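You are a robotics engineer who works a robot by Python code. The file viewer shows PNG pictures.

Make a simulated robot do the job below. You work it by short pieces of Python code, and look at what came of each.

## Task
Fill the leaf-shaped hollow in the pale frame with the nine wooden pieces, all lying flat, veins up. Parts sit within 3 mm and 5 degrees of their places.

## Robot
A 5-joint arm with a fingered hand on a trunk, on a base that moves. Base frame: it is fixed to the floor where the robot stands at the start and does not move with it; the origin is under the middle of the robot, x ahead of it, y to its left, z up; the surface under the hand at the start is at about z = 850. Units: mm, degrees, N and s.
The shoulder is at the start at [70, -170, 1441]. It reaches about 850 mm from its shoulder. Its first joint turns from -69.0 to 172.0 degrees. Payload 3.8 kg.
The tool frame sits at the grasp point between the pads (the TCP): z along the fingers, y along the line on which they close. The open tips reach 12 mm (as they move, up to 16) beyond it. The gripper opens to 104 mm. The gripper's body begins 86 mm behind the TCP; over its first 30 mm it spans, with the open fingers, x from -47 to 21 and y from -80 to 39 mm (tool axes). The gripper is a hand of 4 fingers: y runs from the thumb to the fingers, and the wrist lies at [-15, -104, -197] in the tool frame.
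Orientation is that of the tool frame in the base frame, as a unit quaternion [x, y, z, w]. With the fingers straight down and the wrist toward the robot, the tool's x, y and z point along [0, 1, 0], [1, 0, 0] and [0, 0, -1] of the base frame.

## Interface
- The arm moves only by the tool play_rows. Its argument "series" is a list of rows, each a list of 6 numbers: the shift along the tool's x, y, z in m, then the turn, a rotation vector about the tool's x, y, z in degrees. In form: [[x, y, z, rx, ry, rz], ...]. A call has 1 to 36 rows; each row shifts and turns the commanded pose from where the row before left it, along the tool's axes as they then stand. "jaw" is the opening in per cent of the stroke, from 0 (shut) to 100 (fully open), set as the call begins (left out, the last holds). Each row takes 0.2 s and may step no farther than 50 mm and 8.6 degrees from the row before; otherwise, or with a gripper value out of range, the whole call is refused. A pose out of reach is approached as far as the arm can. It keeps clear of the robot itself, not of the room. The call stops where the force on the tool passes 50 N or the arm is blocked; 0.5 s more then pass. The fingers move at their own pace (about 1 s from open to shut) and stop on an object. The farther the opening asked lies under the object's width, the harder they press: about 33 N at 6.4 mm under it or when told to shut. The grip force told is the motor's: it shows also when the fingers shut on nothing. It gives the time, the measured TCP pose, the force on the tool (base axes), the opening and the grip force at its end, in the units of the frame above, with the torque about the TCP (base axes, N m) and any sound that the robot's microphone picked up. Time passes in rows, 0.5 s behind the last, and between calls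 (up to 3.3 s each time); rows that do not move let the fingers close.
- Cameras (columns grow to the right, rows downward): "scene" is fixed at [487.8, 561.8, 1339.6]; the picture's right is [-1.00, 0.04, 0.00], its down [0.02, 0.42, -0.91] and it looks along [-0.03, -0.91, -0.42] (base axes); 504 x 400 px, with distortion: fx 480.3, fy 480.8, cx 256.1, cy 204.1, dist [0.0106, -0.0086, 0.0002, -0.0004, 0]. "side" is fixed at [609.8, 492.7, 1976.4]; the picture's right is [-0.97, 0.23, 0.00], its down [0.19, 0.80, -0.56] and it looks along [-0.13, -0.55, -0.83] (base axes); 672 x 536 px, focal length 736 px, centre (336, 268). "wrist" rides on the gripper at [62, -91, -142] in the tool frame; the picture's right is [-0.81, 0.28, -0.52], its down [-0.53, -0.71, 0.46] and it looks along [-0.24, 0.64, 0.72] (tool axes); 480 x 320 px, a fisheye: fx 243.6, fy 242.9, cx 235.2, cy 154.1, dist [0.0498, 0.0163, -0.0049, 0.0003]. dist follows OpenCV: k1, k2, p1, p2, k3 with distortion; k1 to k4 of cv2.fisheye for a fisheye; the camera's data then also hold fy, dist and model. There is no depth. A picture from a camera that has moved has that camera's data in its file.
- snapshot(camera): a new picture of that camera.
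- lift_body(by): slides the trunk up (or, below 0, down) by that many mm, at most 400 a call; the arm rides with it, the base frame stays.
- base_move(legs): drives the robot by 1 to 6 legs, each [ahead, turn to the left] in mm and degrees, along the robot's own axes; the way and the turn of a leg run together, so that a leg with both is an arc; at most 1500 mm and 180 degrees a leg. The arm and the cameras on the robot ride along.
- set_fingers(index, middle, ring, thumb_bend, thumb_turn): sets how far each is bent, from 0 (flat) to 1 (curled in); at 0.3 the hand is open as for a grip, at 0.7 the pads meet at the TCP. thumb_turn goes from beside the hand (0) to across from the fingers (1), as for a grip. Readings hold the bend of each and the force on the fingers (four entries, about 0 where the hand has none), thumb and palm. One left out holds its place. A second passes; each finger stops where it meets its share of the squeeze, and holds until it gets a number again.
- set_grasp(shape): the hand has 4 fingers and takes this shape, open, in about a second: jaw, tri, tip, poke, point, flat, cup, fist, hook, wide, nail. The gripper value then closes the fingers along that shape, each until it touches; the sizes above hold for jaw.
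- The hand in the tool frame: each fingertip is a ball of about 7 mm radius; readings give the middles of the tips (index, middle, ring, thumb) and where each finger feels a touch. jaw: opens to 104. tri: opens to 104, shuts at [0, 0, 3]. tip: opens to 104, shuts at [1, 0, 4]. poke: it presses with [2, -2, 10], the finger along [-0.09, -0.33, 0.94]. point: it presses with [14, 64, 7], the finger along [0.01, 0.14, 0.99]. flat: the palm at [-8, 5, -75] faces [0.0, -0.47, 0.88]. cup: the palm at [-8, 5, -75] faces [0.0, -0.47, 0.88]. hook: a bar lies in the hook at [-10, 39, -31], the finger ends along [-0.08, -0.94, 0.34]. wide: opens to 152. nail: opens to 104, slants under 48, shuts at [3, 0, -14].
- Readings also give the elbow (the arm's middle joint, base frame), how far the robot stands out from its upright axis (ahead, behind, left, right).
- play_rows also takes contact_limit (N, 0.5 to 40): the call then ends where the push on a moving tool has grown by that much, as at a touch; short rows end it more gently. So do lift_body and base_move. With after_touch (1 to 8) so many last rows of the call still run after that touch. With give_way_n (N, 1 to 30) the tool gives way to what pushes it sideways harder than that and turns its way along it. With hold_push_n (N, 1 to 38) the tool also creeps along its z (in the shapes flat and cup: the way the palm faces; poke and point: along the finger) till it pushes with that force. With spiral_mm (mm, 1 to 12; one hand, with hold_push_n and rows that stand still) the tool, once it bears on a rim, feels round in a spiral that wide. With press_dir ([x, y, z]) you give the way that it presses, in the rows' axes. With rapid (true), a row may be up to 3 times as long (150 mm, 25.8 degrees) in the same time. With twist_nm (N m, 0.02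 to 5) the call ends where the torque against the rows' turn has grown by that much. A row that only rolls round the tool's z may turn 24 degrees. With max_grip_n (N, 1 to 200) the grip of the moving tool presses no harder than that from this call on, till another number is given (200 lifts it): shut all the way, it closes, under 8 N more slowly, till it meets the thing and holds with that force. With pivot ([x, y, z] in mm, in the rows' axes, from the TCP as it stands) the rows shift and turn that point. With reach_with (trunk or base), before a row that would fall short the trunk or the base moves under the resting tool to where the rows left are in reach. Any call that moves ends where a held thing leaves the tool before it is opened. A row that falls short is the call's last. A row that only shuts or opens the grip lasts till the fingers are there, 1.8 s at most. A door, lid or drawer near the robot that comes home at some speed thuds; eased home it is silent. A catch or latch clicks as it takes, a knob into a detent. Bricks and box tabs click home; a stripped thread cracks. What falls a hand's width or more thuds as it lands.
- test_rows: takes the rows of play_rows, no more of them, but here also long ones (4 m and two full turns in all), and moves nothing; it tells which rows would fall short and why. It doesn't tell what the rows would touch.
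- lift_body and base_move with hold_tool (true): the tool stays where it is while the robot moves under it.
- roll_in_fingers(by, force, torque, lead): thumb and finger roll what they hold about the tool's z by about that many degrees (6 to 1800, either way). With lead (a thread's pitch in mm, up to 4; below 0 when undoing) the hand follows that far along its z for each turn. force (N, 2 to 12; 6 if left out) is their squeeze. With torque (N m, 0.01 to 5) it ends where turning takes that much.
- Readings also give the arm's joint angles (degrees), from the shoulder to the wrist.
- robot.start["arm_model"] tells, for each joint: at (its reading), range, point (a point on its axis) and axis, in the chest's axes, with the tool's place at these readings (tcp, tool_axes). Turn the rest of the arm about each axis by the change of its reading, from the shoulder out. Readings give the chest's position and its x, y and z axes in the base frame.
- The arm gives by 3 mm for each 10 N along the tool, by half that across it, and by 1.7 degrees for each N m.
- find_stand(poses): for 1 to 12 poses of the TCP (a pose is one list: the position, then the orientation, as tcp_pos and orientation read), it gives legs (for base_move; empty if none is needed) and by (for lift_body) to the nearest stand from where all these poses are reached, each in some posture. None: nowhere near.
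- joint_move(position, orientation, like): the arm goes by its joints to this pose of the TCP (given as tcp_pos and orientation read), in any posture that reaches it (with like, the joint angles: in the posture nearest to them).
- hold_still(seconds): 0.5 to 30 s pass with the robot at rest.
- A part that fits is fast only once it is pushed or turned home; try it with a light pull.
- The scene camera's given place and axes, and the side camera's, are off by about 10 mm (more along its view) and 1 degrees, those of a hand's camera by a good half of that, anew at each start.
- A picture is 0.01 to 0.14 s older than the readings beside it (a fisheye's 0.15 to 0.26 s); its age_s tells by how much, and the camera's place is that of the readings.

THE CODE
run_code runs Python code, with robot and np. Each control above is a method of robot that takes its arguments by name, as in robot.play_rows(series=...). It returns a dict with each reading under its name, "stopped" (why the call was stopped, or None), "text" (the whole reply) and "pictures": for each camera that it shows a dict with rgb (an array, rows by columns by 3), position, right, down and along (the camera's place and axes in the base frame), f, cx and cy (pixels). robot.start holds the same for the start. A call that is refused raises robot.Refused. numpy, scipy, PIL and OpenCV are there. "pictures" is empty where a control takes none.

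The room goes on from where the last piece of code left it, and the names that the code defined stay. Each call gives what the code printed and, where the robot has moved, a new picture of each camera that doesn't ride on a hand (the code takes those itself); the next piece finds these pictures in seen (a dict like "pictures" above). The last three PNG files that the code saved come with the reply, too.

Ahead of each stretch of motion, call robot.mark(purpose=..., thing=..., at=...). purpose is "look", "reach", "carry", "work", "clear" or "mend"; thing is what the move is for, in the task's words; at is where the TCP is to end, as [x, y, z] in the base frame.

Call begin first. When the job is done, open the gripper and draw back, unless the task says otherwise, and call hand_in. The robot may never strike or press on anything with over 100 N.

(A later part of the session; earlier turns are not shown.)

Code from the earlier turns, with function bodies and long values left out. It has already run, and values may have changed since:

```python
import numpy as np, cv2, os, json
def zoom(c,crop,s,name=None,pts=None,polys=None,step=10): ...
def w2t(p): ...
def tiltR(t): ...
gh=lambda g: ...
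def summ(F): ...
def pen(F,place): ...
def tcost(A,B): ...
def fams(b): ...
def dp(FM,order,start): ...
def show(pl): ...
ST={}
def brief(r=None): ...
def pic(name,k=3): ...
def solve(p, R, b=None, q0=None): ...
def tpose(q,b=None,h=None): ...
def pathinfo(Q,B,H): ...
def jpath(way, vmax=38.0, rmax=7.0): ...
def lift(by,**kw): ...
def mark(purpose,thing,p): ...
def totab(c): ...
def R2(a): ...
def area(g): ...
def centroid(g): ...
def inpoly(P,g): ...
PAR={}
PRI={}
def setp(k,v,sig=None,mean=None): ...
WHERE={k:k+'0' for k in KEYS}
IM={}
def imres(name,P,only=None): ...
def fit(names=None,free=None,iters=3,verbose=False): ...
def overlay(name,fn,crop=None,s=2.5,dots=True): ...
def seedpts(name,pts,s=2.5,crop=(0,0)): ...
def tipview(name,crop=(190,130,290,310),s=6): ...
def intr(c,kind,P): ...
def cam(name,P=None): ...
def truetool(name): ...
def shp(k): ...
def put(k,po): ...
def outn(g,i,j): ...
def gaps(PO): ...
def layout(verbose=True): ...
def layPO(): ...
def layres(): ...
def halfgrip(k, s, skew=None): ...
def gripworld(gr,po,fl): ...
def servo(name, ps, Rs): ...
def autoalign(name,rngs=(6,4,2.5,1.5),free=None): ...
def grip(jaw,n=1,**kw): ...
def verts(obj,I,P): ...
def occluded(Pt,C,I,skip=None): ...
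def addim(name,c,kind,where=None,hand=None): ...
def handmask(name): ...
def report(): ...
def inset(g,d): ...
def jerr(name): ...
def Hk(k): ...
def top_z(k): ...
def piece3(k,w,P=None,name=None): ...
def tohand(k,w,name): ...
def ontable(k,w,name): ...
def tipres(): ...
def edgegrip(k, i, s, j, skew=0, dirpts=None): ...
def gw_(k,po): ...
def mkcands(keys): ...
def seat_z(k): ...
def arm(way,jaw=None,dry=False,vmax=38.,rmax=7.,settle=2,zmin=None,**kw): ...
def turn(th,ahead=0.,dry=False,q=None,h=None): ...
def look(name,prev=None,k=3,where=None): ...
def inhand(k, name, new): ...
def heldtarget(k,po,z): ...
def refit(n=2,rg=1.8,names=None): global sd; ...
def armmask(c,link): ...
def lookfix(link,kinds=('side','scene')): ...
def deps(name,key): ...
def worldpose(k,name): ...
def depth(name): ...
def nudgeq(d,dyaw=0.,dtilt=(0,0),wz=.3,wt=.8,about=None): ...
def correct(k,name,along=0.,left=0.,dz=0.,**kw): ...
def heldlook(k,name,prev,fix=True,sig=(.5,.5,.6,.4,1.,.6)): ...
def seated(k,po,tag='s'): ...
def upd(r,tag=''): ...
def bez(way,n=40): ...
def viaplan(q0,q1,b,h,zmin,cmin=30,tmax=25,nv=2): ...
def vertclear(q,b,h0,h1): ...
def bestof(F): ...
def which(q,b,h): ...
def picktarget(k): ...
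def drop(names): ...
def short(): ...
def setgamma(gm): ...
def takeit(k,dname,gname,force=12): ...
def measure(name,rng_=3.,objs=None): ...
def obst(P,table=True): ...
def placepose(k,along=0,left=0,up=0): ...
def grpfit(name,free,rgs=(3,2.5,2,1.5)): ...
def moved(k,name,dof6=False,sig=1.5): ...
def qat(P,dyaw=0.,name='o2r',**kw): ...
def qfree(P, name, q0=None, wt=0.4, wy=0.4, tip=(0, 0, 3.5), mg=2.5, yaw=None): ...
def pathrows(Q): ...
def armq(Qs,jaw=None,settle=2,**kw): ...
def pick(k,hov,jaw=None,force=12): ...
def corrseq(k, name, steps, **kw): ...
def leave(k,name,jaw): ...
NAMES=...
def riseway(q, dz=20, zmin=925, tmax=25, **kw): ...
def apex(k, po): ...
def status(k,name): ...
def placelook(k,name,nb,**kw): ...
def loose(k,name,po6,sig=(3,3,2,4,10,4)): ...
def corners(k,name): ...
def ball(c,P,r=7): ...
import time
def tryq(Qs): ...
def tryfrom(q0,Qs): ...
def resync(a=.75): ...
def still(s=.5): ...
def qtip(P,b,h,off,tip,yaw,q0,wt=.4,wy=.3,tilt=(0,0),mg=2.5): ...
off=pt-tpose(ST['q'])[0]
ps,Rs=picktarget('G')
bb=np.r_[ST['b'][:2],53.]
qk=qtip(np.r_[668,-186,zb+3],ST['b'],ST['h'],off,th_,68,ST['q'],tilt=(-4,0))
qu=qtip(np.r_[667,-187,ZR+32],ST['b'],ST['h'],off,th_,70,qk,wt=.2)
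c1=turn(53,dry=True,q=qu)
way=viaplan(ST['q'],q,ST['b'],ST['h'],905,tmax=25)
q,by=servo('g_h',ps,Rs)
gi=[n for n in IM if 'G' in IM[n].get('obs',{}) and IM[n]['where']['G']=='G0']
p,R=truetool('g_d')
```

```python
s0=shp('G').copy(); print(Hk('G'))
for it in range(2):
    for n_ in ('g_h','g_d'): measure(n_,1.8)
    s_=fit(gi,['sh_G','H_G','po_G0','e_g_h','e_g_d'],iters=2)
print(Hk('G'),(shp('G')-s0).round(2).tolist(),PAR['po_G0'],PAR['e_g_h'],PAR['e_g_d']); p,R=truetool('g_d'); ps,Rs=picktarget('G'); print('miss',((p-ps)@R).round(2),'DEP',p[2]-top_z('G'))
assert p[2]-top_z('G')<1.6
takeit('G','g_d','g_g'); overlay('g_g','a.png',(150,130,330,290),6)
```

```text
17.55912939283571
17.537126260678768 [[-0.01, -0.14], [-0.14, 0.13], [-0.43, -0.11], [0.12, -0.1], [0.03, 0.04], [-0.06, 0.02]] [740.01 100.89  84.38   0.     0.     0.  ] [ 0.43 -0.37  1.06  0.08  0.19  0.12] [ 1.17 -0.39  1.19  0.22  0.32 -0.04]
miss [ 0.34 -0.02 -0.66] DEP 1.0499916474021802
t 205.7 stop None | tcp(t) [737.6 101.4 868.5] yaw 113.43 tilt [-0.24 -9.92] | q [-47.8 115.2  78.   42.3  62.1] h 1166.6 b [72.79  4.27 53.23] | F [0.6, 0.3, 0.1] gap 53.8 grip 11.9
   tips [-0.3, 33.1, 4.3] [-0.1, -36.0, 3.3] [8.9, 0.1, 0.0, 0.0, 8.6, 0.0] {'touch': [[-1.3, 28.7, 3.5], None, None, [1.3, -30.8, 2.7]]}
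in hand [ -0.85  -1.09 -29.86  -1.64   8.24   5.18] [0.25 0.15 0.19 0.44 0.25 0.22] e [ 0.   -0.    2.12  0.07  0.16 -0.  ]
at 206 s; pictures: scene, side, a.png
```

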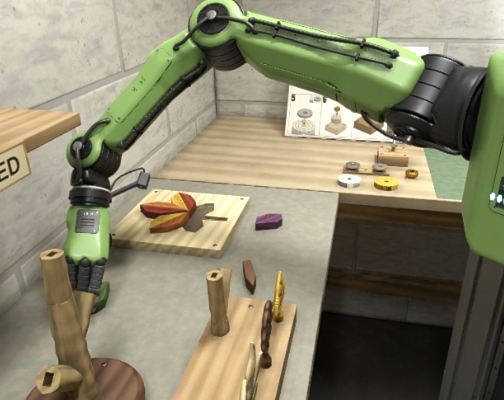

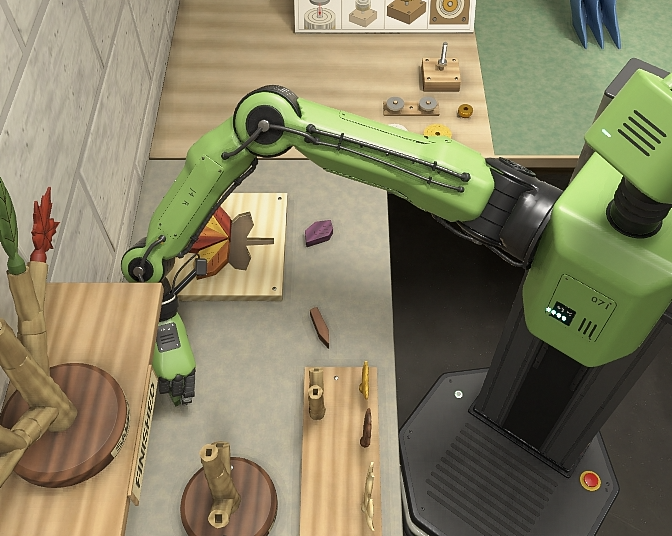

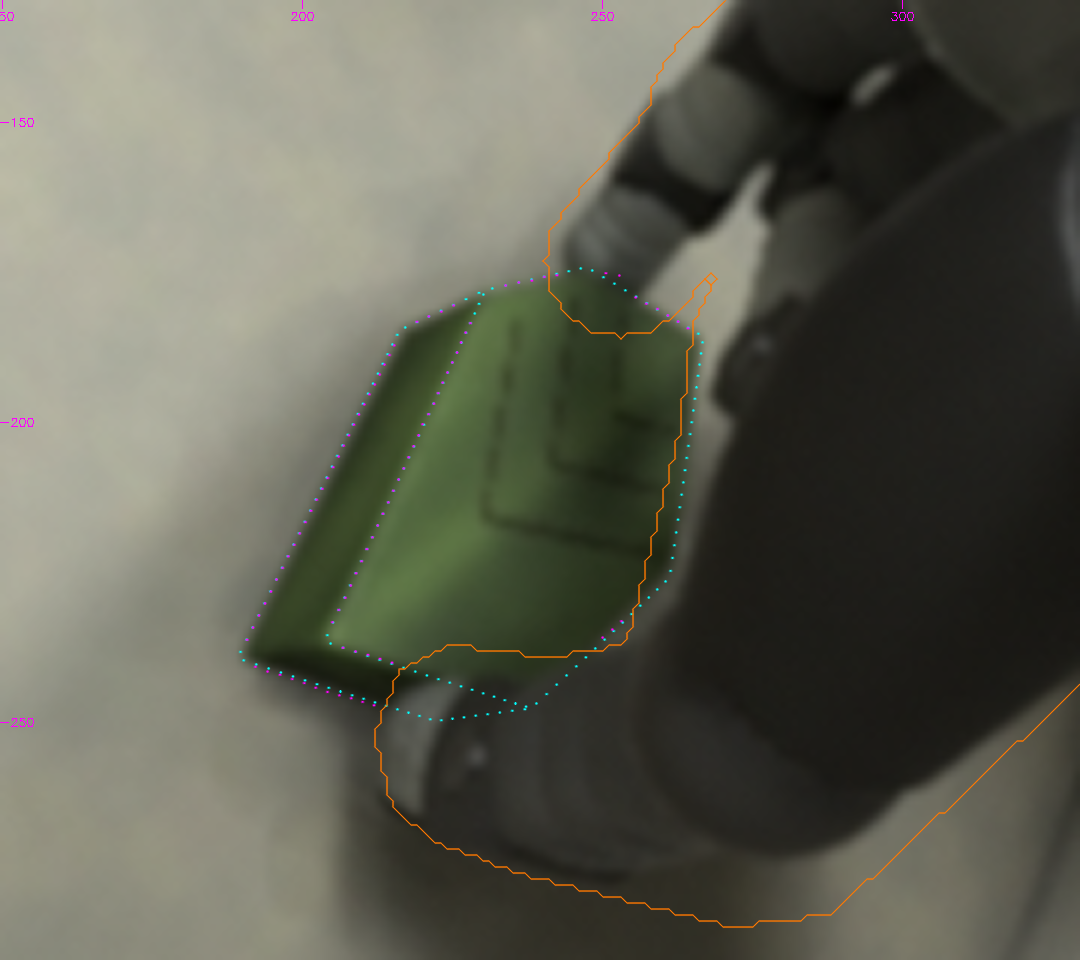

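```python
resync()
pp,Rp=placepose('G',along=-1.0,left=-0.5,up=0); b36=np.r_[ST['b'][:2],36.]
qP,pz=solve(pp,Rp,b36,[11,34,61,-95,102]); hP=pp[2]-pz; print(pp,qP,'trunk at seat',hP,layPO()['G'])
print('rise',vertclear(ST['q'],ST['b'],ST['h'],ST['h']+45)); turn(36,dry=True,h=ST['h']+45)
hH=hP+24; print('trunk up',vertclear(ST['q'],b36,ST['h']+45,hH),which(ST['q'],b36,hH))
way=viaplan(ST['q'],qP,b36,hH,pp[2]+24,tmax=35,nv=3); Q=jpath([ST['q']]+way); cl,W,tl=pathinfo(Q,b36,hH); print(np.c_[Q,W,tl,cl].round(0))
```

```text
resync [-47.83 115.19  77.99  42.28  62.02]
[ 662.7  -222.24  883.09] [ 10.63  34.12  63.46 -96.45 101.83] trunk at seat 1430.1351768104882 [ 661.34 -222.7  -111.85]
rise 39.020638511088194
turn -17.2: clearance 39, tcp [738. 101. 915.] [ 737. -100.  915.]
trunk up 81.25242800449996 [(13, [733.0, -173.0, 1311.0], 81), (11, [729.0, -206.0, 1354.0], 82), (14, [729.0, -206.0, 1353.0], 85)]
  via: clear 71 z 907..1157 tilt 19 length 319 (direct 288) rows 29
[[ -48.  115.   78.   42.   62.  737. -100. 1157.   10.   81.]
 [ -47.  114.   79.   41.   63.  737. -102. 1154.   10.   84.]
 [ -46.  111.   80.   37.   64.  738. -107. 1147.   11.   90.]
 [ -45.  107.   82.   32.   65.  739. -115. 1136.   12.   90.]
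 [ -43.  102.   83.   27.   67.  740. -122. 1125.   13.   87.]
 [ -42.   98.   85.   23.   68.  740. -128. 1114.   14.   84.]
 [ -40.   94.   86.   18.   70.  741. -135. 1103.   16.   81.]
 [ -39.   90.   87.   13.   71.  741. -141. 1092.   16.   78.]
 [ -37.   86.   88.    8.   73.  742. -146. 1081.   17.   76.]
 [ -36.   82.   89.    3.   74.  742. -152. 1070.   18.   74.]
 [ -34.   78.   90.   -2.   76.  743. -158. 1059.   19.   72.]
 [ -32.   74.   90.   -7.   77.  743. -163. 1048.   19.   71.]
 [ -30.   70.   91.  -12.   79.  743. -168. 1038.   19.   71.]
 [ -29.   67.   91.  -17.   80.  744. -174. 1027.   19.   71.]
 [ -26.   63.   91.  -22.   81.  743. -179. 1016.   19.   71.]
 [ -24.   60.   91.  -28.   83.  743. -184. 1005.   19.   72.]
 [ -22.   57.   90.  -33.   84.  741. -189.  994.   18.   75.]
 [ -20.   54.   90.  -39.   86.  740. -193.  984.   17.   77.]
 [ -17.   51.   89.  -44.   87.  737. -198.  973.   16.   81.]
 [ -15.   49.   88.  -50.   88.  734. -202.  963.   15.   86.]
 [ -12.   46.   86.  -56.   90.  730. -206.  953.   13.   92.]
 [ -10.   44.   85.  -61.   91.  725. -209.  944.   11.   99.]
 [  -7.   42.   83.  -67.   93.  719. -212.  936.    9.  106.]
 [  -4.   40.   80.  -72.   94.  712. -215.  928.    6.  101.]
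 [  -1.   39.   78.  -77.   96.  704. -217.  922.    3.   94.]
 [   2.   37.   75.  -82.   97.  695. -219.  916.    1.   90.]
 [   5.   36.   71.  -87.   99.  685. -220.  912.    3.   86.]
 [   8.   35.   68.  -92.  100.  674. -221.  909.    6.   83.]
 [  10.   34.   65.  -95.  101.  667. -222.  908.    9.   82.]
 [  11.   34.   63.  -96.  102.  663. -222.  907.   10.   81.]]
at 206 s; pictures: none, as the robot has not moved
```

```python
mark('carry',NAMES['G'],pp)
lift(45.); assert ST['r']['grasp_force']>5 and ST['r']['finger_gap']>50
turn(36.); 
qP,pz=solve(pp,Rp,None,qP); hP=pp[2]-pz; hH=hP+31; print(qP,hP)
lift(hH-ST['h']); look('g_c'); resync()
way=viaplan(ST['q'],qP,ST['b'],ST['h'],pp[2]+36,tmax=35,nv=3); arm(way,settle=3,zmin=pp[2]+25)
placelook('G','g_p1',['R1','Y2','O2']); corners('G','g_p1')
overlay('g_p1','a.png'); overlay('g_p1_side','b.png',(150,170,290,290),8); overlay('g_p1_scene','c.png',(120,160,240,250),9)
```

```text
t 206.9 stop None | tcp(t) [737.9 102.4 913.3] yaw 113.45 tilt [-0.47 -9.82] | q [-47.7 115.3  77.8  42.6  62.2] h 1211.6 b [72.83  4.11 53.22] | F [-0.8, 0.0, -0.6] gap 53.1 grip 12.3
turn -17.2: clearance 39, tcp [738. 101. 915.] [ 737. -100.  915.]
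t 208.6 stop None | tcp(t) [ 737.6 -101.2  914.9] yaw 96.14 tilt [ -0.01 -10.  ] | q [-48.  115.4  78.   42.2  62.1] h 1212.6 b [72.74  3.4  35.98] | F [0.1, 0.9, -0.7] gap 53.1 grip 12.0
[ 10.63  34.12  63.82 -96.79 101.81] 1428.7209201737312
t 212.0 stop None | tcp(t) [ 735.8 -101.7 1161.4] yaw 96.14 tilt [ -0.01 -10.  ] | q [-48.1 115.3  78.1  42.1  61.9] h 1459.6 b [72.95  3.33 35.98] | F [-0.1, 0.4, 0.2] gap 53.1 grip 12.3
resync [-48.03 115.27  78.07  42.15  61.93]
  via: clear 69 z 914..1161 tilt 20 length 315 (direct 285) rows 29
arm: 29 rows, clearance 69, tcp z 914..1161, tilt max 20, end [ 662.9 -222.4  914. ]
t 218.4 stop None | tcp(t) [ 663.4 -223.7  913.9] yaw -82.21 tilt [-0.42 -9.63] | q [ 10.9  34.2  63.3 -96.3 101.6] h 1459.6 b [72.99  3.33 35.97] | F [-0.8, -0.3, -0.4] gap 53.3 grip 12.2
   q err [ 0.27  0.08 -0.52  0.49 -0.21]
g_p1 n 585 med px 0.22 e [-1.57  0.44  0.83 -0.    0.01  0.02]
in hand [ -0.84  -1.67 -30.56  -1.05   7.99   5.76] sd [0.18 0.12 0.22 0.26 0.53 0.28]
G off place: along -0.54 left -0.27 turn -0.57 | underside over rim [25.2 25.1 24.8 24.5 24.6 24.7]
   wall {1: [0.8, -0.2], 2: [1.3, 0.4], 3: [1.4, 1.2], 4: [1.1, 0.8]} neighbours {('R1', 'G'): [3.0, 2.2]}
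--
R1 off place: along -0.50 left 0.93 turn -2.02 | underside over rim [-7.5 -7.5 -7.5 -7.5]
   wall {1: [2.2, 1.2], 2: [1.6, 0.0]} neighbours {('Y2', 'R1'): [-0.5, 1.3]}
   apex 2.2
Y2 off place: along -0.80 left 0.01 turn -1.08 | underside over rim [-7.5 -7.5 -7.5 -7.5]
   wall {1: [0.7, 1.4], 2: [1.4, 2.2]} neighbours {('Y2', 'R1'): [-0.5, 1.3], ('O1', 'Y2'): [2.2, 2.1]}
   apex 1.8
O2 off place: along 2.31 left -0.30 turn -0.13 | underside over rim [-7.5 -7.5 -7.5 -7.5]
   wall {1: [0.9, 1.0], 2: [-0.4, -0.1]} neighbours {('Y1', 'O2'): [-1.2, 0.9]}
   apex 0.9
G off place: along -0.56 left -0.25 turn -0.59 | underside over rim [25.2 25.1 24.8 24.5 24.6 24.7]
   wall {1: [0.8, -0.2], 2: [1.4, 0.4], 3: [1.4, 1.2], 4: [1.1, 0.8]} neighbours {('R1', 'G'): [3.2, 2.1]}
G top (along,left,z) [[-0.4, 0.2, 42.8], [-0.6, 0.0, 42.6], [-0.6, -0.3, 42.4], [-0.4, -0.6, 42.0], [-0.2, -0.5, 42.1], [-0.2, -0.3, 42.3]] 
   bottom [[-0.6, 0.1, 25.2], [-0.8, -0.0, 25.1], [-0.8, -0.4, 24.8], [-0.6, -0.6, 24.5], [-0.4, -0.5, 24.6], [-0.4, -0.3, 24.7]]
at 218 s; pictures: scene, side, a.png, b.png, c.png
```

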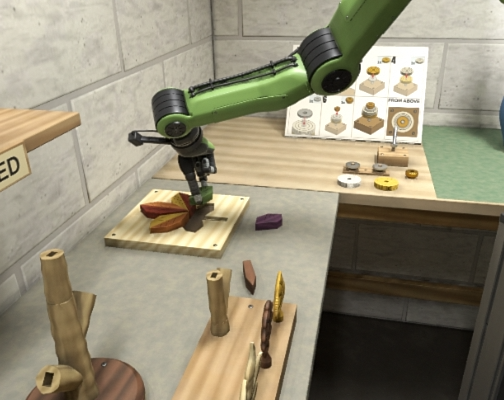

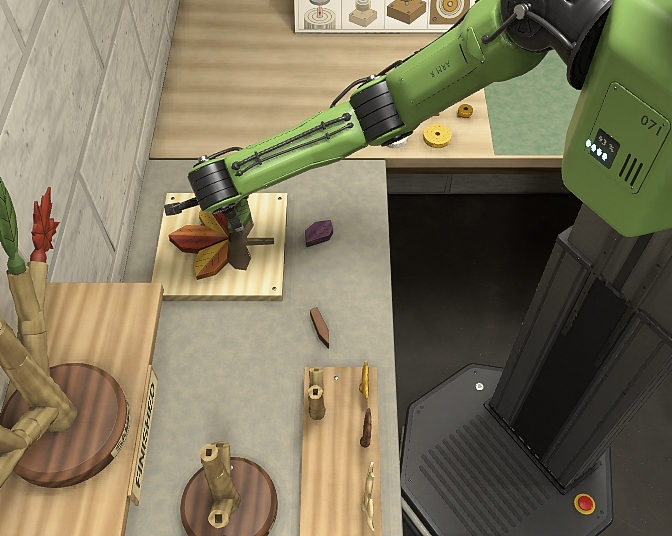

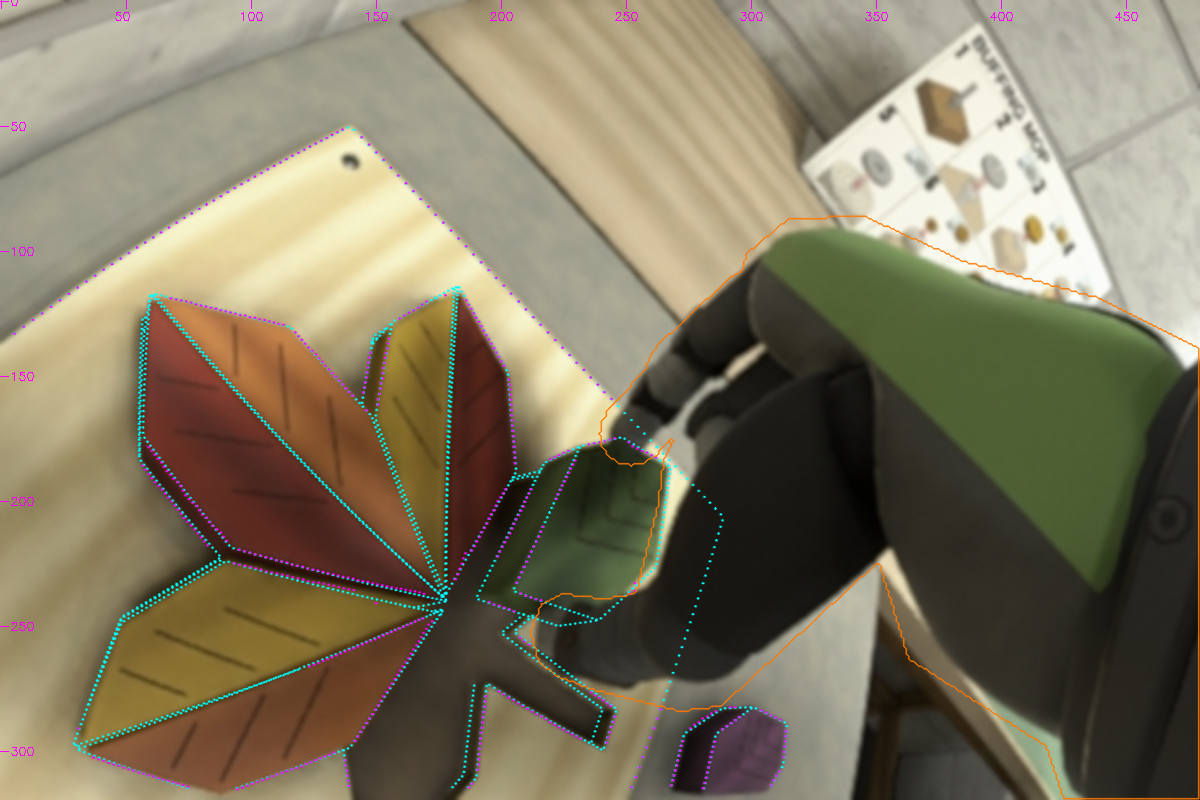

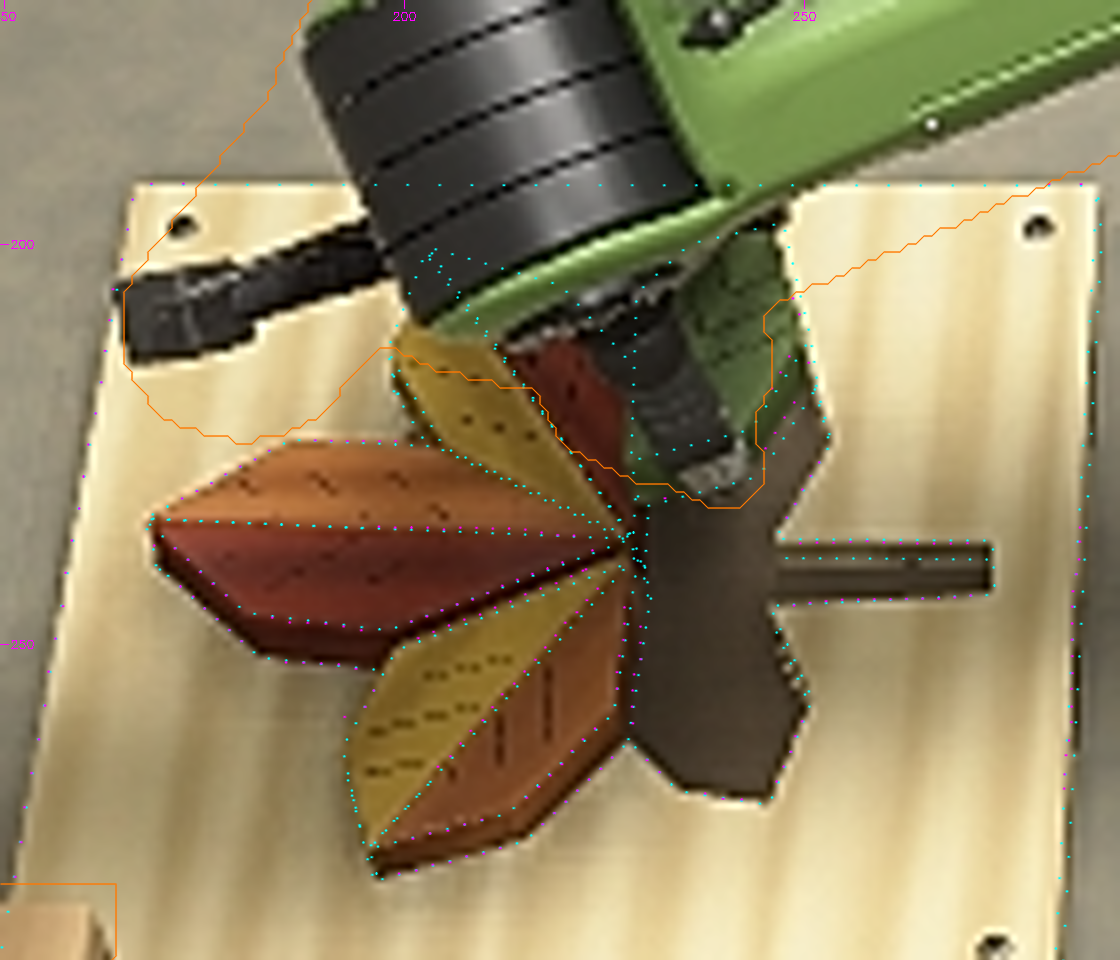

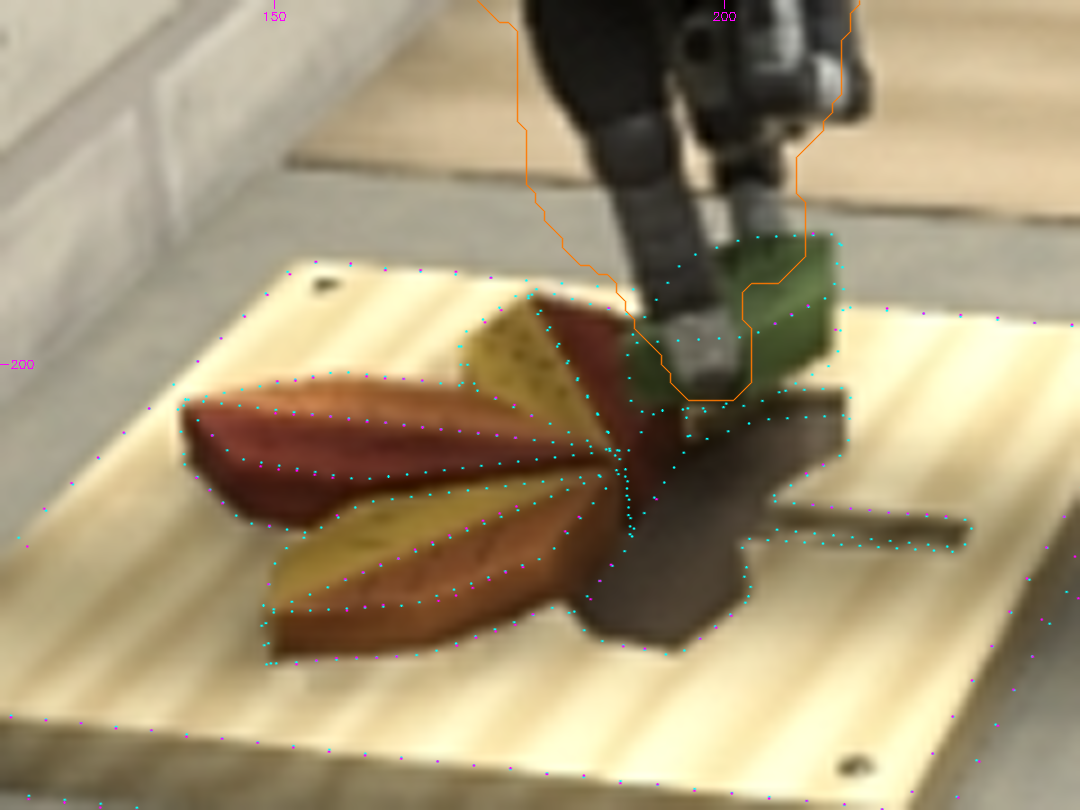

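```python
for k in ('Y1','R2','O1'): moved(k,'g_p1',sig=1.5)
for k in ('R1','Y2','O2'):
    x=PAR['po_'+WHERE[k]]; PRI['po_'+WHERE[k]]=(x.copy(),np.array([1.5,1.5,1.5,1e-3,1e-3,1e-3]))
grpfit('g_p1',['po_'+WHERE[k] for k in ('Y1','O2','R2','O1','Y2','R1','G')],(2.5,2,1.5))
for k in ('Y1','O2','R2','O1','Y2','R1','G'): status(k,'g_p1')
drop(['g_c','g_a','r1v','r1u','r2u','r2v','r1p3','y2r','r1e','y2e'])
t0=time.time(); refit(1,1.8); print(time.time()-t0); short()
for k in ('Y1','O2','R2','O1','Y2','R1','G'): status(k,'g_p1')
overlay('g_p1','a.png',(20,100,280,320),4.5); zoom(IM['g_p1']['c'],(20,100,280,320),4.5,'b.png',step=50)
```

```text
Y1 off place: along 1.79 left -0.13 turn 0.66 | underside over rim [-7.5 -7.5 -7.5 -7.5]
   wall {1: [0.1, 0.7], 2: [-0.5, -0.2]} neighbours {('Y1', 'O2'): [-0.5, 1.6], ('R2', 'Y1'): [1.7, 2.6]}
   apex -0.0
O2 off place: along 0.66 left -1.03 turn 1.82 | underside over rim [-7.5 -7.5 -7.5 -7.5]
   wall {1: [2.2, 1.1], 2: [0.8, 0.1]} neighbours {('Y1', 'O2'): [-0.5, 1.6]}
   apex 2.5
R2 off place: along 0.82 left 0.11 turn -0.16 | underside over rim [-7.5 -7.5 -7.5 -7.5]
   wall {1: [0.6, 0.9], 2: [0.3, 0.4]} neighbours {('O1', 'R2'): [0.1, 1.9], ('R2', 'Y1'): [1.7, 2.6]}
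   apex 1.3
O1 off place: along 0.74 left 0.54 turn -1.03 | underside over rim [-7.5 -7.5 -7.5 -7.5]
   wall {1: [1.9, 1.2], 2: [0.6, -0.1]} neighbours {('O1', 'R2'): [0.1, 1.9], ('O1', 'Y2'): [2.1, 1.8]}
   apex 1.9
Y2 off place: along -0.71 left -0.02 turn -0.70 | underside over rim [-7.5 -7.5 -7.5 -7.5]
   wall {1: [0.8, 1.2], 2: [1.3, 1.9]} neighbours {('Y2', 'R1'): [-1.2, 1.7], ('O1', 'Y2'): [2.1, 1.8]}
   apex 1.9
R1 off place: along -0.40 left 0.99 turn -2.26 | underside over rim [-7.5 -7.5 -7.5 -7.5]
   wall {1: [2.3, 1.2], 2: [1.5, -0.2]} neighbours {('Y2', 'R1'): [-1.2, 1.7]}
   apex 2.2
G off place: along -0.20 left 0.13 turn -0.68 | underside over rim [25.  24.9 24.6 24.3 24.4 24.5]
   wall {1: [1.2, 0.2], 2: [1.5, 0.4], 3: [0.9, 0.6], 4: [0.6, 0.4]} neighbours {('R1', 'G'): [3.3, 2.0]}
n 36419 median |r| px 0.081
58.22785830497742
zt [851.37] Hf [19.88] D [7.67] tb [0.] gaps [0.76 1.31] 0.20 cw [-2.57 -1.45  5.62 -0.62  0.59  0.5 ] [-0.14 -1.16 -0.25 -0.    0.2 ] {'Y1': 19.3, 'O2': 20.1, 'R2': 23.7, 'O1': 22.4, 'Y2': 19.7, 'R1': 20.2, 'G': 17.5, 'P': 17.6, 'S': 22.0}
Y1 off place: along 1.60 left -0.05 turn 0.52 | underside over rim [-7.7 -7.7 -7.7 -7.7]
   wall {1: [0.2, 0.8], 2: [-0.4, -0.3]} neighbours {('Y1', 'O2'): [-0.5, 1.6], ('R2', 'Y1'): [1.7, 2.6]}
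   apex 0.0
O2 off place: along 0.64 left -0.99 turn 1.60 | underside over rim [-7.7 -7.7 -7.7 -7.7]
   wall {1: [2.0, 1.1], 2: [0.8, 0.1]} neighbours {('Y1', 'O2'): [-0.5, 1.6]}
   apex 2.3
R2 off place: along 0.63 left 0.01 turn -0.10 | underside over rim [-7.7 -7.7 -7.7 -7.7]
   wall {1: [0.8, 1.0], 2: [0.4, 0.4]} neighbours {('O1', 'R2'): [0.1, 1.9], ('R2', 'Y1'): [1.7, 2.6]}
   apex 1.2
O1 off place: along 0.91 left 0.51 turn -0.95 | underside over rim [-7.7 -7.7 -7.7 -7.7]
   wall {1: [1.8, 1.1], 2: [0.4, -0.3]} neighbours {('O1', 'R2'): [0.1, 1.9], ('O1', 'Y2'): [1.8, 2.1]}
   apex 1.9
Y2 off place: along -0.38 left -0.01 turn -1.10 | underside over rim [-7.7 -7.7 -7.7 -7.7]
   wall {1: [0.9, 1.3], 2: [1.1, 1.8]} neighbours {('Y2', 'R1'): [-0.8, 1.7], ('O1', 'Y2'): [1.8, 2.1]}
   apex 1.8
R1 off place: along -0.47 left 0.97 turn -2.39 | underside over rim [-7.7 -7.7 -7.7 -7.7]
   wall {1: [2.4, 1.0], 2: [1.5, -0.3]} neighbours {('Y2', 'R1'): [-0.8, 1.7]}
   apex 2.2
G off place: along -0.28 left 0.20 turn -1.04 | underside over rim [25.2 25.  24.7 24.4 24.5 24.7]
   wall {1: [1.2, 0.1], 2: [1.6, 0.4], 3: [1.0, 0.6], 4: [0.6, 0.2]} neighbours {('R1', 'G'): [2.9, 2.1]}
at 218 s; pictures: a.png, b.png
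```

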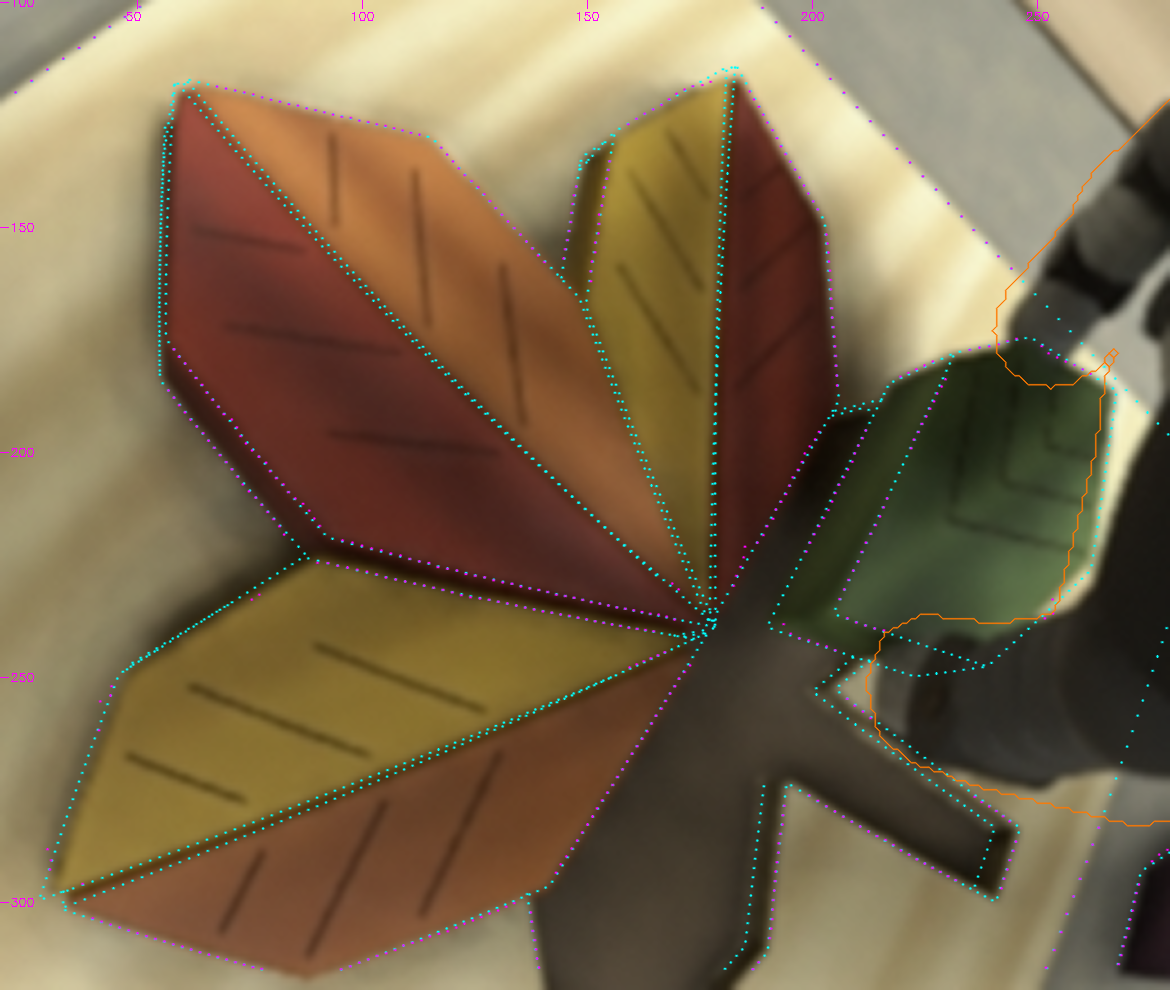

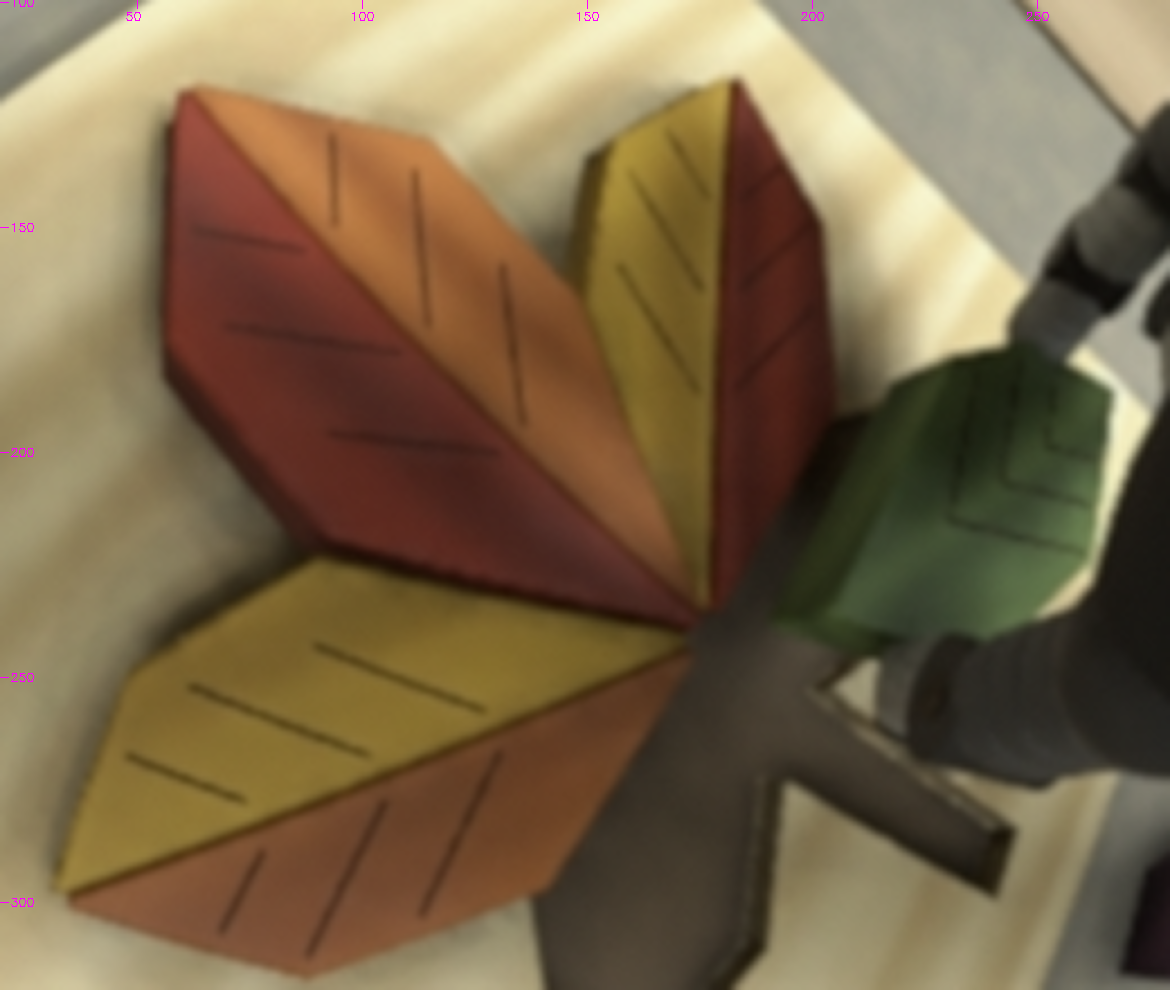

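```python
from scipy.optimize import minimize
def roomiest(k,lim=2.5,wn=1.):
    PO={j:PAR['po_'+w][:3] for j,w in WHERE.items() if w.endswith('s') and j!=k}; tg=layPO()[k]
    def g(x):
        PO[k]=np.r_[tg[:2]+R2(tg[2])@x[:2],tg[2]+x[2]]; gw,gp=gaps(PO)
        return np.concatenate([v for a,v in gw.items() if a[0]==k]+[v*wn for a,v in gp.items() if k in a])
    s=minimize(lambda x:np.log(np.exp(-6*g(x)).sum())/6+.02*(x@x),np.zeros(3),method='Nelder-Mead',options=dict(xatol=.01,fatol=1e-4,initial_simplex=np.vstack([np.zeros(3),-np.eye(3)])))
    print(k,'roomiest',s.x.round(2),'gaps',g(s.x).round(1)); return s.x
x=roomiest('G')
```

```text
G roomiest [-2.3   0.41  0.02] gaps [1.  0.4 2.8 2.3 2.  2.  0.6 0.5 2.6 0.8]
at 218 s; pictures: none, as the robot has not moved
```

```python
ZR=PAR['zt'][0]+PAR['Hf'][0]
q=correct('G','g_p1',along=-1.5,left=.35,dz=0,wz=.3); dzq=tpose(q)[0][2]-tpose(ST['q'])[0][2]
armq([q],settle=0)
lift(-21.3-dzq,contact_limit=3); still()
placelook('G','g_p2',['R1']); corners('G','g_p2')
overlay('g_p2','a.png',(130,130,310,300),6); overlay('g_p2_side','b.png',(190,180,290,280),10); overlay('g_p2_scene','c.png',(160,170,240,240),13)
```

```text
nudge [0.59 1.06 0.01] [ 0.2  -0.01  1.04] dq [-0.31  0.02  0.55  0.37 -0.68]
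armq: 1 rows, clearance 88
t 219.0 stop None | tcp(t) [ 665.3 -222.1  913.5] yaw -81.20 tilt [-0.11 -9.65] | q [ 10.6  34.2  63.7 -95.9 100.9] h 1459.6 b [72.99  3.35 35.97] | F [0.0, -1.2, -0.7] gap 53.3 grip 11.4
   mean force None touch [[-0.9, 28.2, 4.2], None, None, [1.5, -31.2, 3.7]]
t 220.8 stop None | tcp(t) [ 665.1 -222.8  892.9] yaw -81.19 tilt [-0.22 -9.64] | q [ 10.5  34.3  63.9 -96.  100.9] h 1438.6 b [72.96  3.42 35.97] | F [-0.4, 0.3, -0.4] gap 53.3 grip 12.0
t 221.3 stop None | tcp(t) [ 665.1 -222.8  892.9] yaw -81.19 tilt [-0.22 -9.64] | q [ 10.5  34.3  63.8 -96.  100.9] h 1438.6 b [72.93  3.48 35.97] | F [-0.4, -0.4, 0.6] gap 53.3 grip 12.1
g_p2 n 634 med px 0.13 e [ 0.11  0.63 -0.18  0.16  0.09 -0.08]
in hand [ -0.98  -1.3  -29.42  -1.22   7.22   5.82] sd [0.19 0.13 0.23 0.27 0.65 0.29]
G off place: along -1.56 left 0.46 turn 0.41 | underside over rim [4.4 4.5 4.  3.  2.9 3.1]
   wall {1: [1.0, 0.5], 2: [2.4, 2.1], 3: [1.2, 1.4], 4: [0.2, 0.3]} neighbours {('R1', 'G'): [3.1, 1.0]}
--
R1 off place: along -0.21 left 1.20 turn -2.35 | underside over rim [-7.7 -7.7 -7.7 -7.7]
   wall {1: [2.6, 1.3], 2: [1.5, -0.2]} neighbours {('Y2', 'R1'): [-1.0, 1.4]}
   apex 1.8
G off place: along -1.57 left 0.49 turn 0.42 | underside over rim [4.4 4.5 4.  3.  2.9 3.1]
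   wall {1: [1.0, 0.6], 2: [2.4, 2.1], 3: [1.2, 1.4], 4: [0.2, 0.3]} neighbours {('R1', 'G'): [3.3, 1.3]}
G top (along,left,z) [[-1.3, 0.5, 21.9], [-1.2, 0.6, 22.0], [-1.2, 0.9, 21.5], [-1.3, 1.1, 20.5], [-1.5, 1.0, 20.4], [-1.5, 0.8, 20.6]] 
   bottom [[-1.6, 0.1, 4.4], [-1.5, 0.3, 4.5], [-1.5, 0.5, 4.0], [-1.7, 0.7, 3.0], [-1.8, 0.6, 2.9], [-1.8, 0.4, 3.1]]
at 221 s; pictures: scene, side, a.png, b.png, c.png
```

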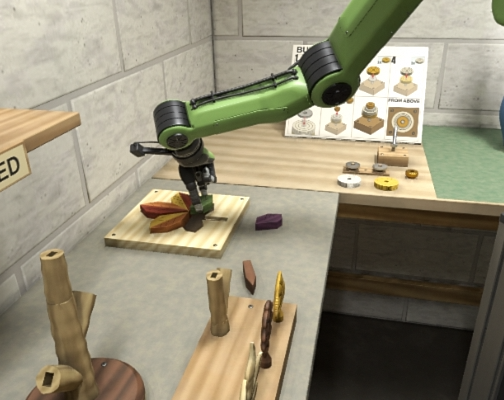

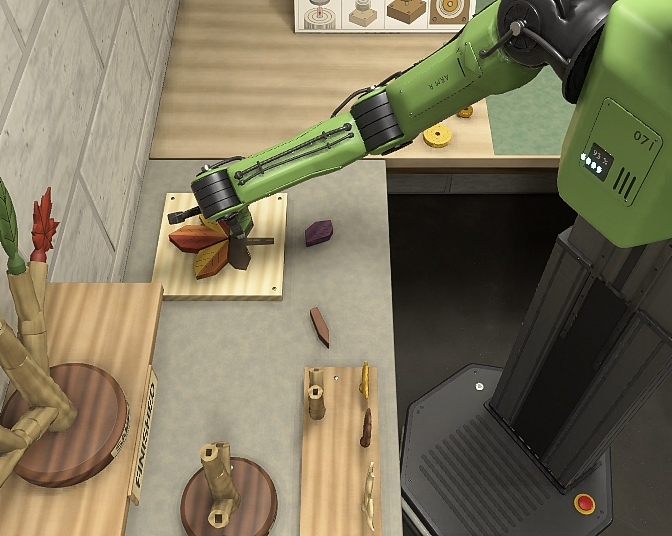

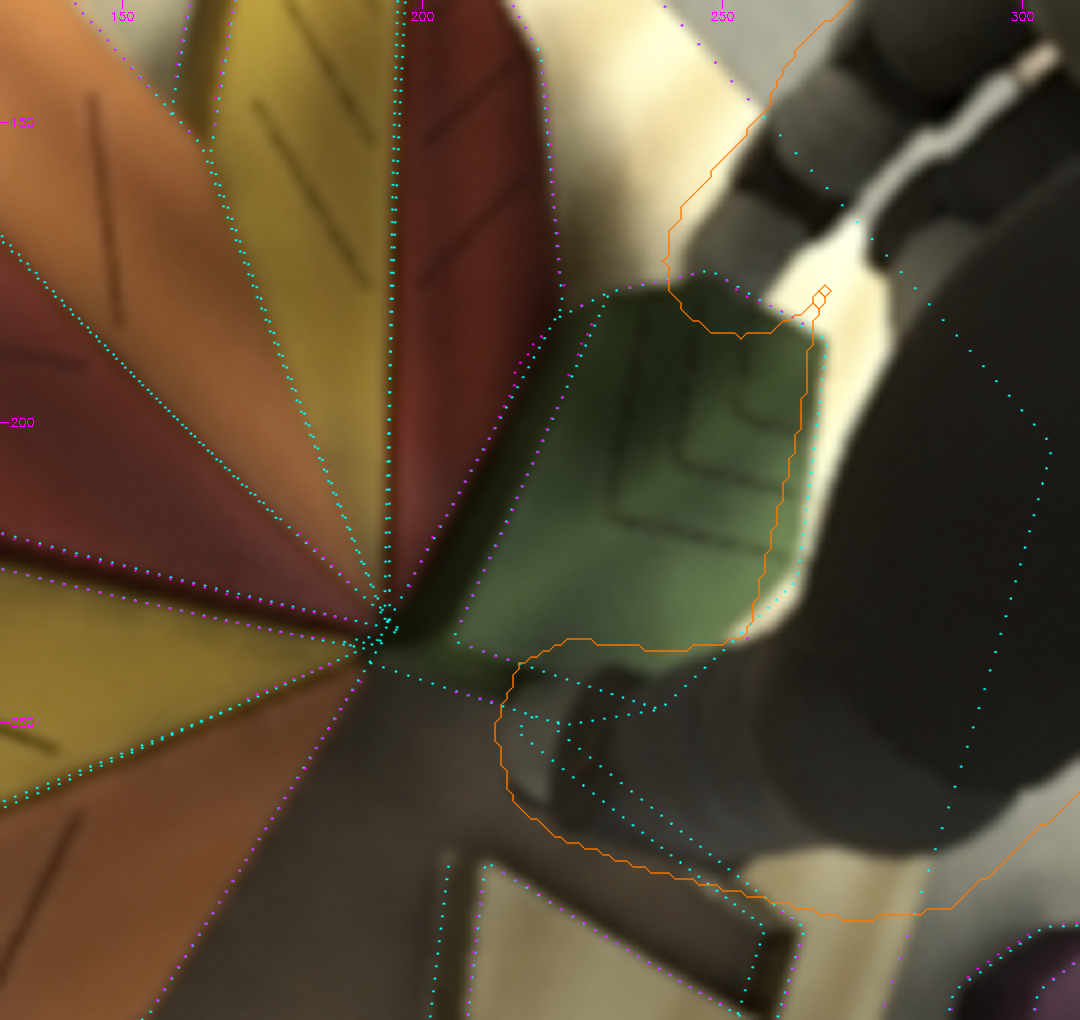

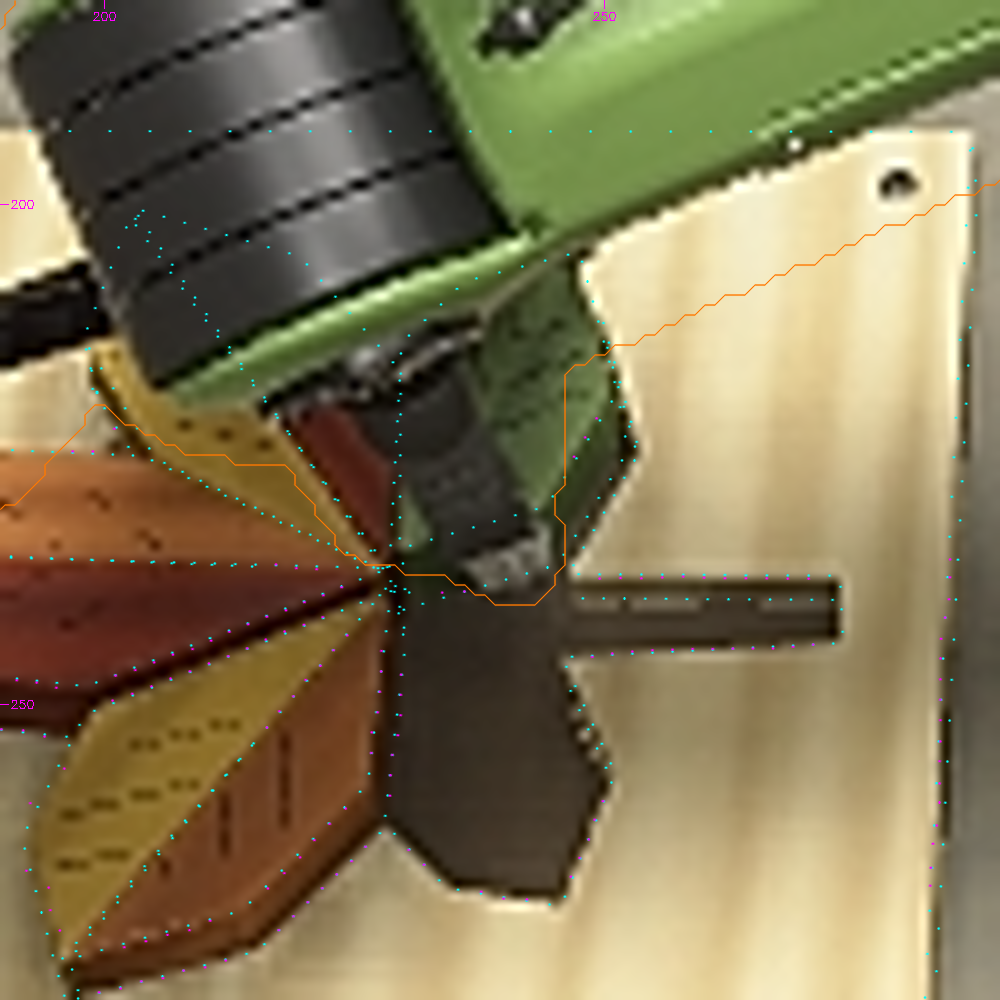

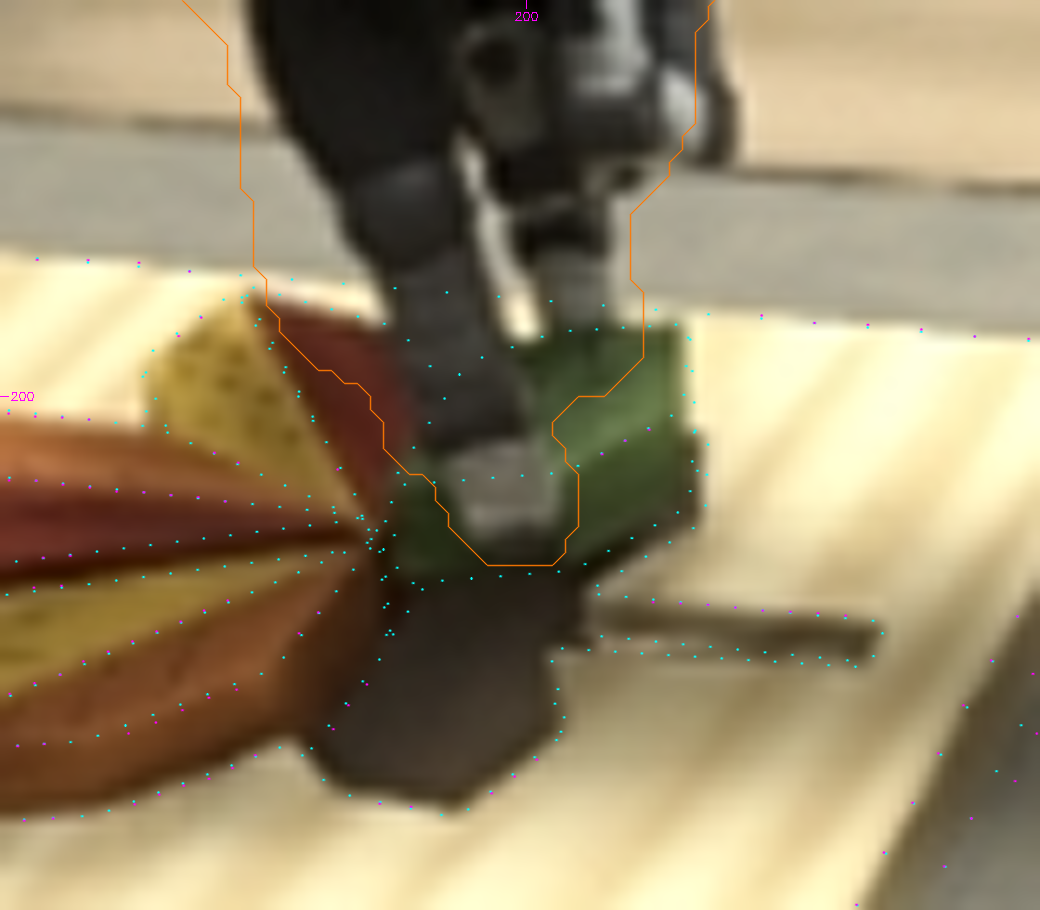

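```python
Qs=corrseq('G','g_p2',[(-1.7,.3,-1.5),(-1.7,.3,-3),(-1.7,.3,-4.2),(-1.7,.3,-5.4),(-1.7,.3,-6.6)])
r=armq(np.array(Qs),settle=2,contact_limit=2); print(r['finger forces'])
placelook('G','g_p3',['R1']); corners('G','g_p3')
overlay('g_p3','a.png',(130,130,310,300),6); overlay('g_p3_side','b.png',(190,180,290,280),10); overlay('g_p3_scene','c.png',(160,170,240,240),13)
```

```text
nudge [-0.14  0.16 -1.5 ] [ 0.07 -0.   -0.42] dq [ 0.24 -0.13 -0.56  0.16  0.28]
nudge [-0.14  0.14 -3.  ] [ 0.16 -0.   -0.42] dq [ 0.3  -0.2  -0.91  0.49  0.29]
nudge [-0.14  0.12 -4.2 ] [ 0.23 -0.01 -0.42] dq [ 0.36 -0.26 -1.19  0.76  0.3 ]
nudge [-0.15  0.1  -5.4 ] [ 0.31 -0.01 -0.42] dq [ 0.41 -0.32 -1.47  1.03  0.3 ]
nudge [-0.15  0.08 -6.61] [ 0.38 -0.01 -0.42] dq [ 0.47 -0.39 -1.76  1.3   0.31]
armq: 7 rows, clearance 60
t 222.9 stop None | tcp(t) [ 664.8 -221.5  887.1] yaw -81.69 tilt [ 0.2  -9.55] | q [ 11.   33.9  62.1 -94.8 101.3] h 1438.6 b [72.93  3.48 35.97] | F [0.5, -0.1, -0.5] gap 53.0 grip 12.5
   mean force [-0.05, 0.4, -0.07] touch [[-0.1, 27.6, 3.9], None, None, [1.5, -31.3, 3.6]]
[11.1, 0.0, 0.1, 0.0, 11.1, 0.1]
g_p3 n 640 med px 0.11 e [-0.96 -0.68  0.2   0.12  0.16 -0.06]
in hand [ -0.99  -1.39 -29.44  -1.09   6.71   5.69] sd [0.18 0.14 0.2  0.27 0.63 0.29]
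G off place: along -1.72 left -0.35 turn -0.15 | underside over rim [-1.6 -1.3 -1.9 -3.3 -3.6 -3.3]
   wall {1: [0.3, -0.4], 2: [1.9, 1.3], 3: [2.1, 2.1], 4: [1.2, 1.1]} neighbours {('R1', 'G'): [3.7, 2.1]}
--
R1 off place: along 0.04 left 1.21 turn -1.99 | underside over rim [-7.7 -7.7 -7.7 -7.7]
   wall {1: [2.5, 1.4], 2: [1.4, -0.1]} neighbours {('Y2', 'R1'): [-0.7, 1.1]}
   apex 1.4
G off place: along -1.72 left -0.36 turn -0.15 | underside over rim [-1.6 -1.3 -1.9 -3.3 -3.6 -3.3]
   wall {1: [0.3, -0.4], 2: [1.9, 1.3], 3: [2.1, 2.1], 4: [1.2, 1.1]} neighbours {('R1', 'G'): [3.5, 2.3]}
G top (along,left,z) [[-1.4, 0.2, 15.8], [-1.5, 0.2, 16.1], [-1.5, 0.1, 15.5], [-1.4, -0.0, 14.2], [-1.4, 0.0, 13.9], [-1.4, 0.1, 14.1]] 
   bottom [[-1.8, -0.4, -1.6], [-1.9, -0.4, -1.3], [-1.9, -0.5, -1.9], [-1.8, -0.6, -3.3], [-1.8, -0.6, -3.6], [-1.8, -0.5, -3.3]]
at 223 s; pictures: scene, side, a.png, b.png, c.png
```

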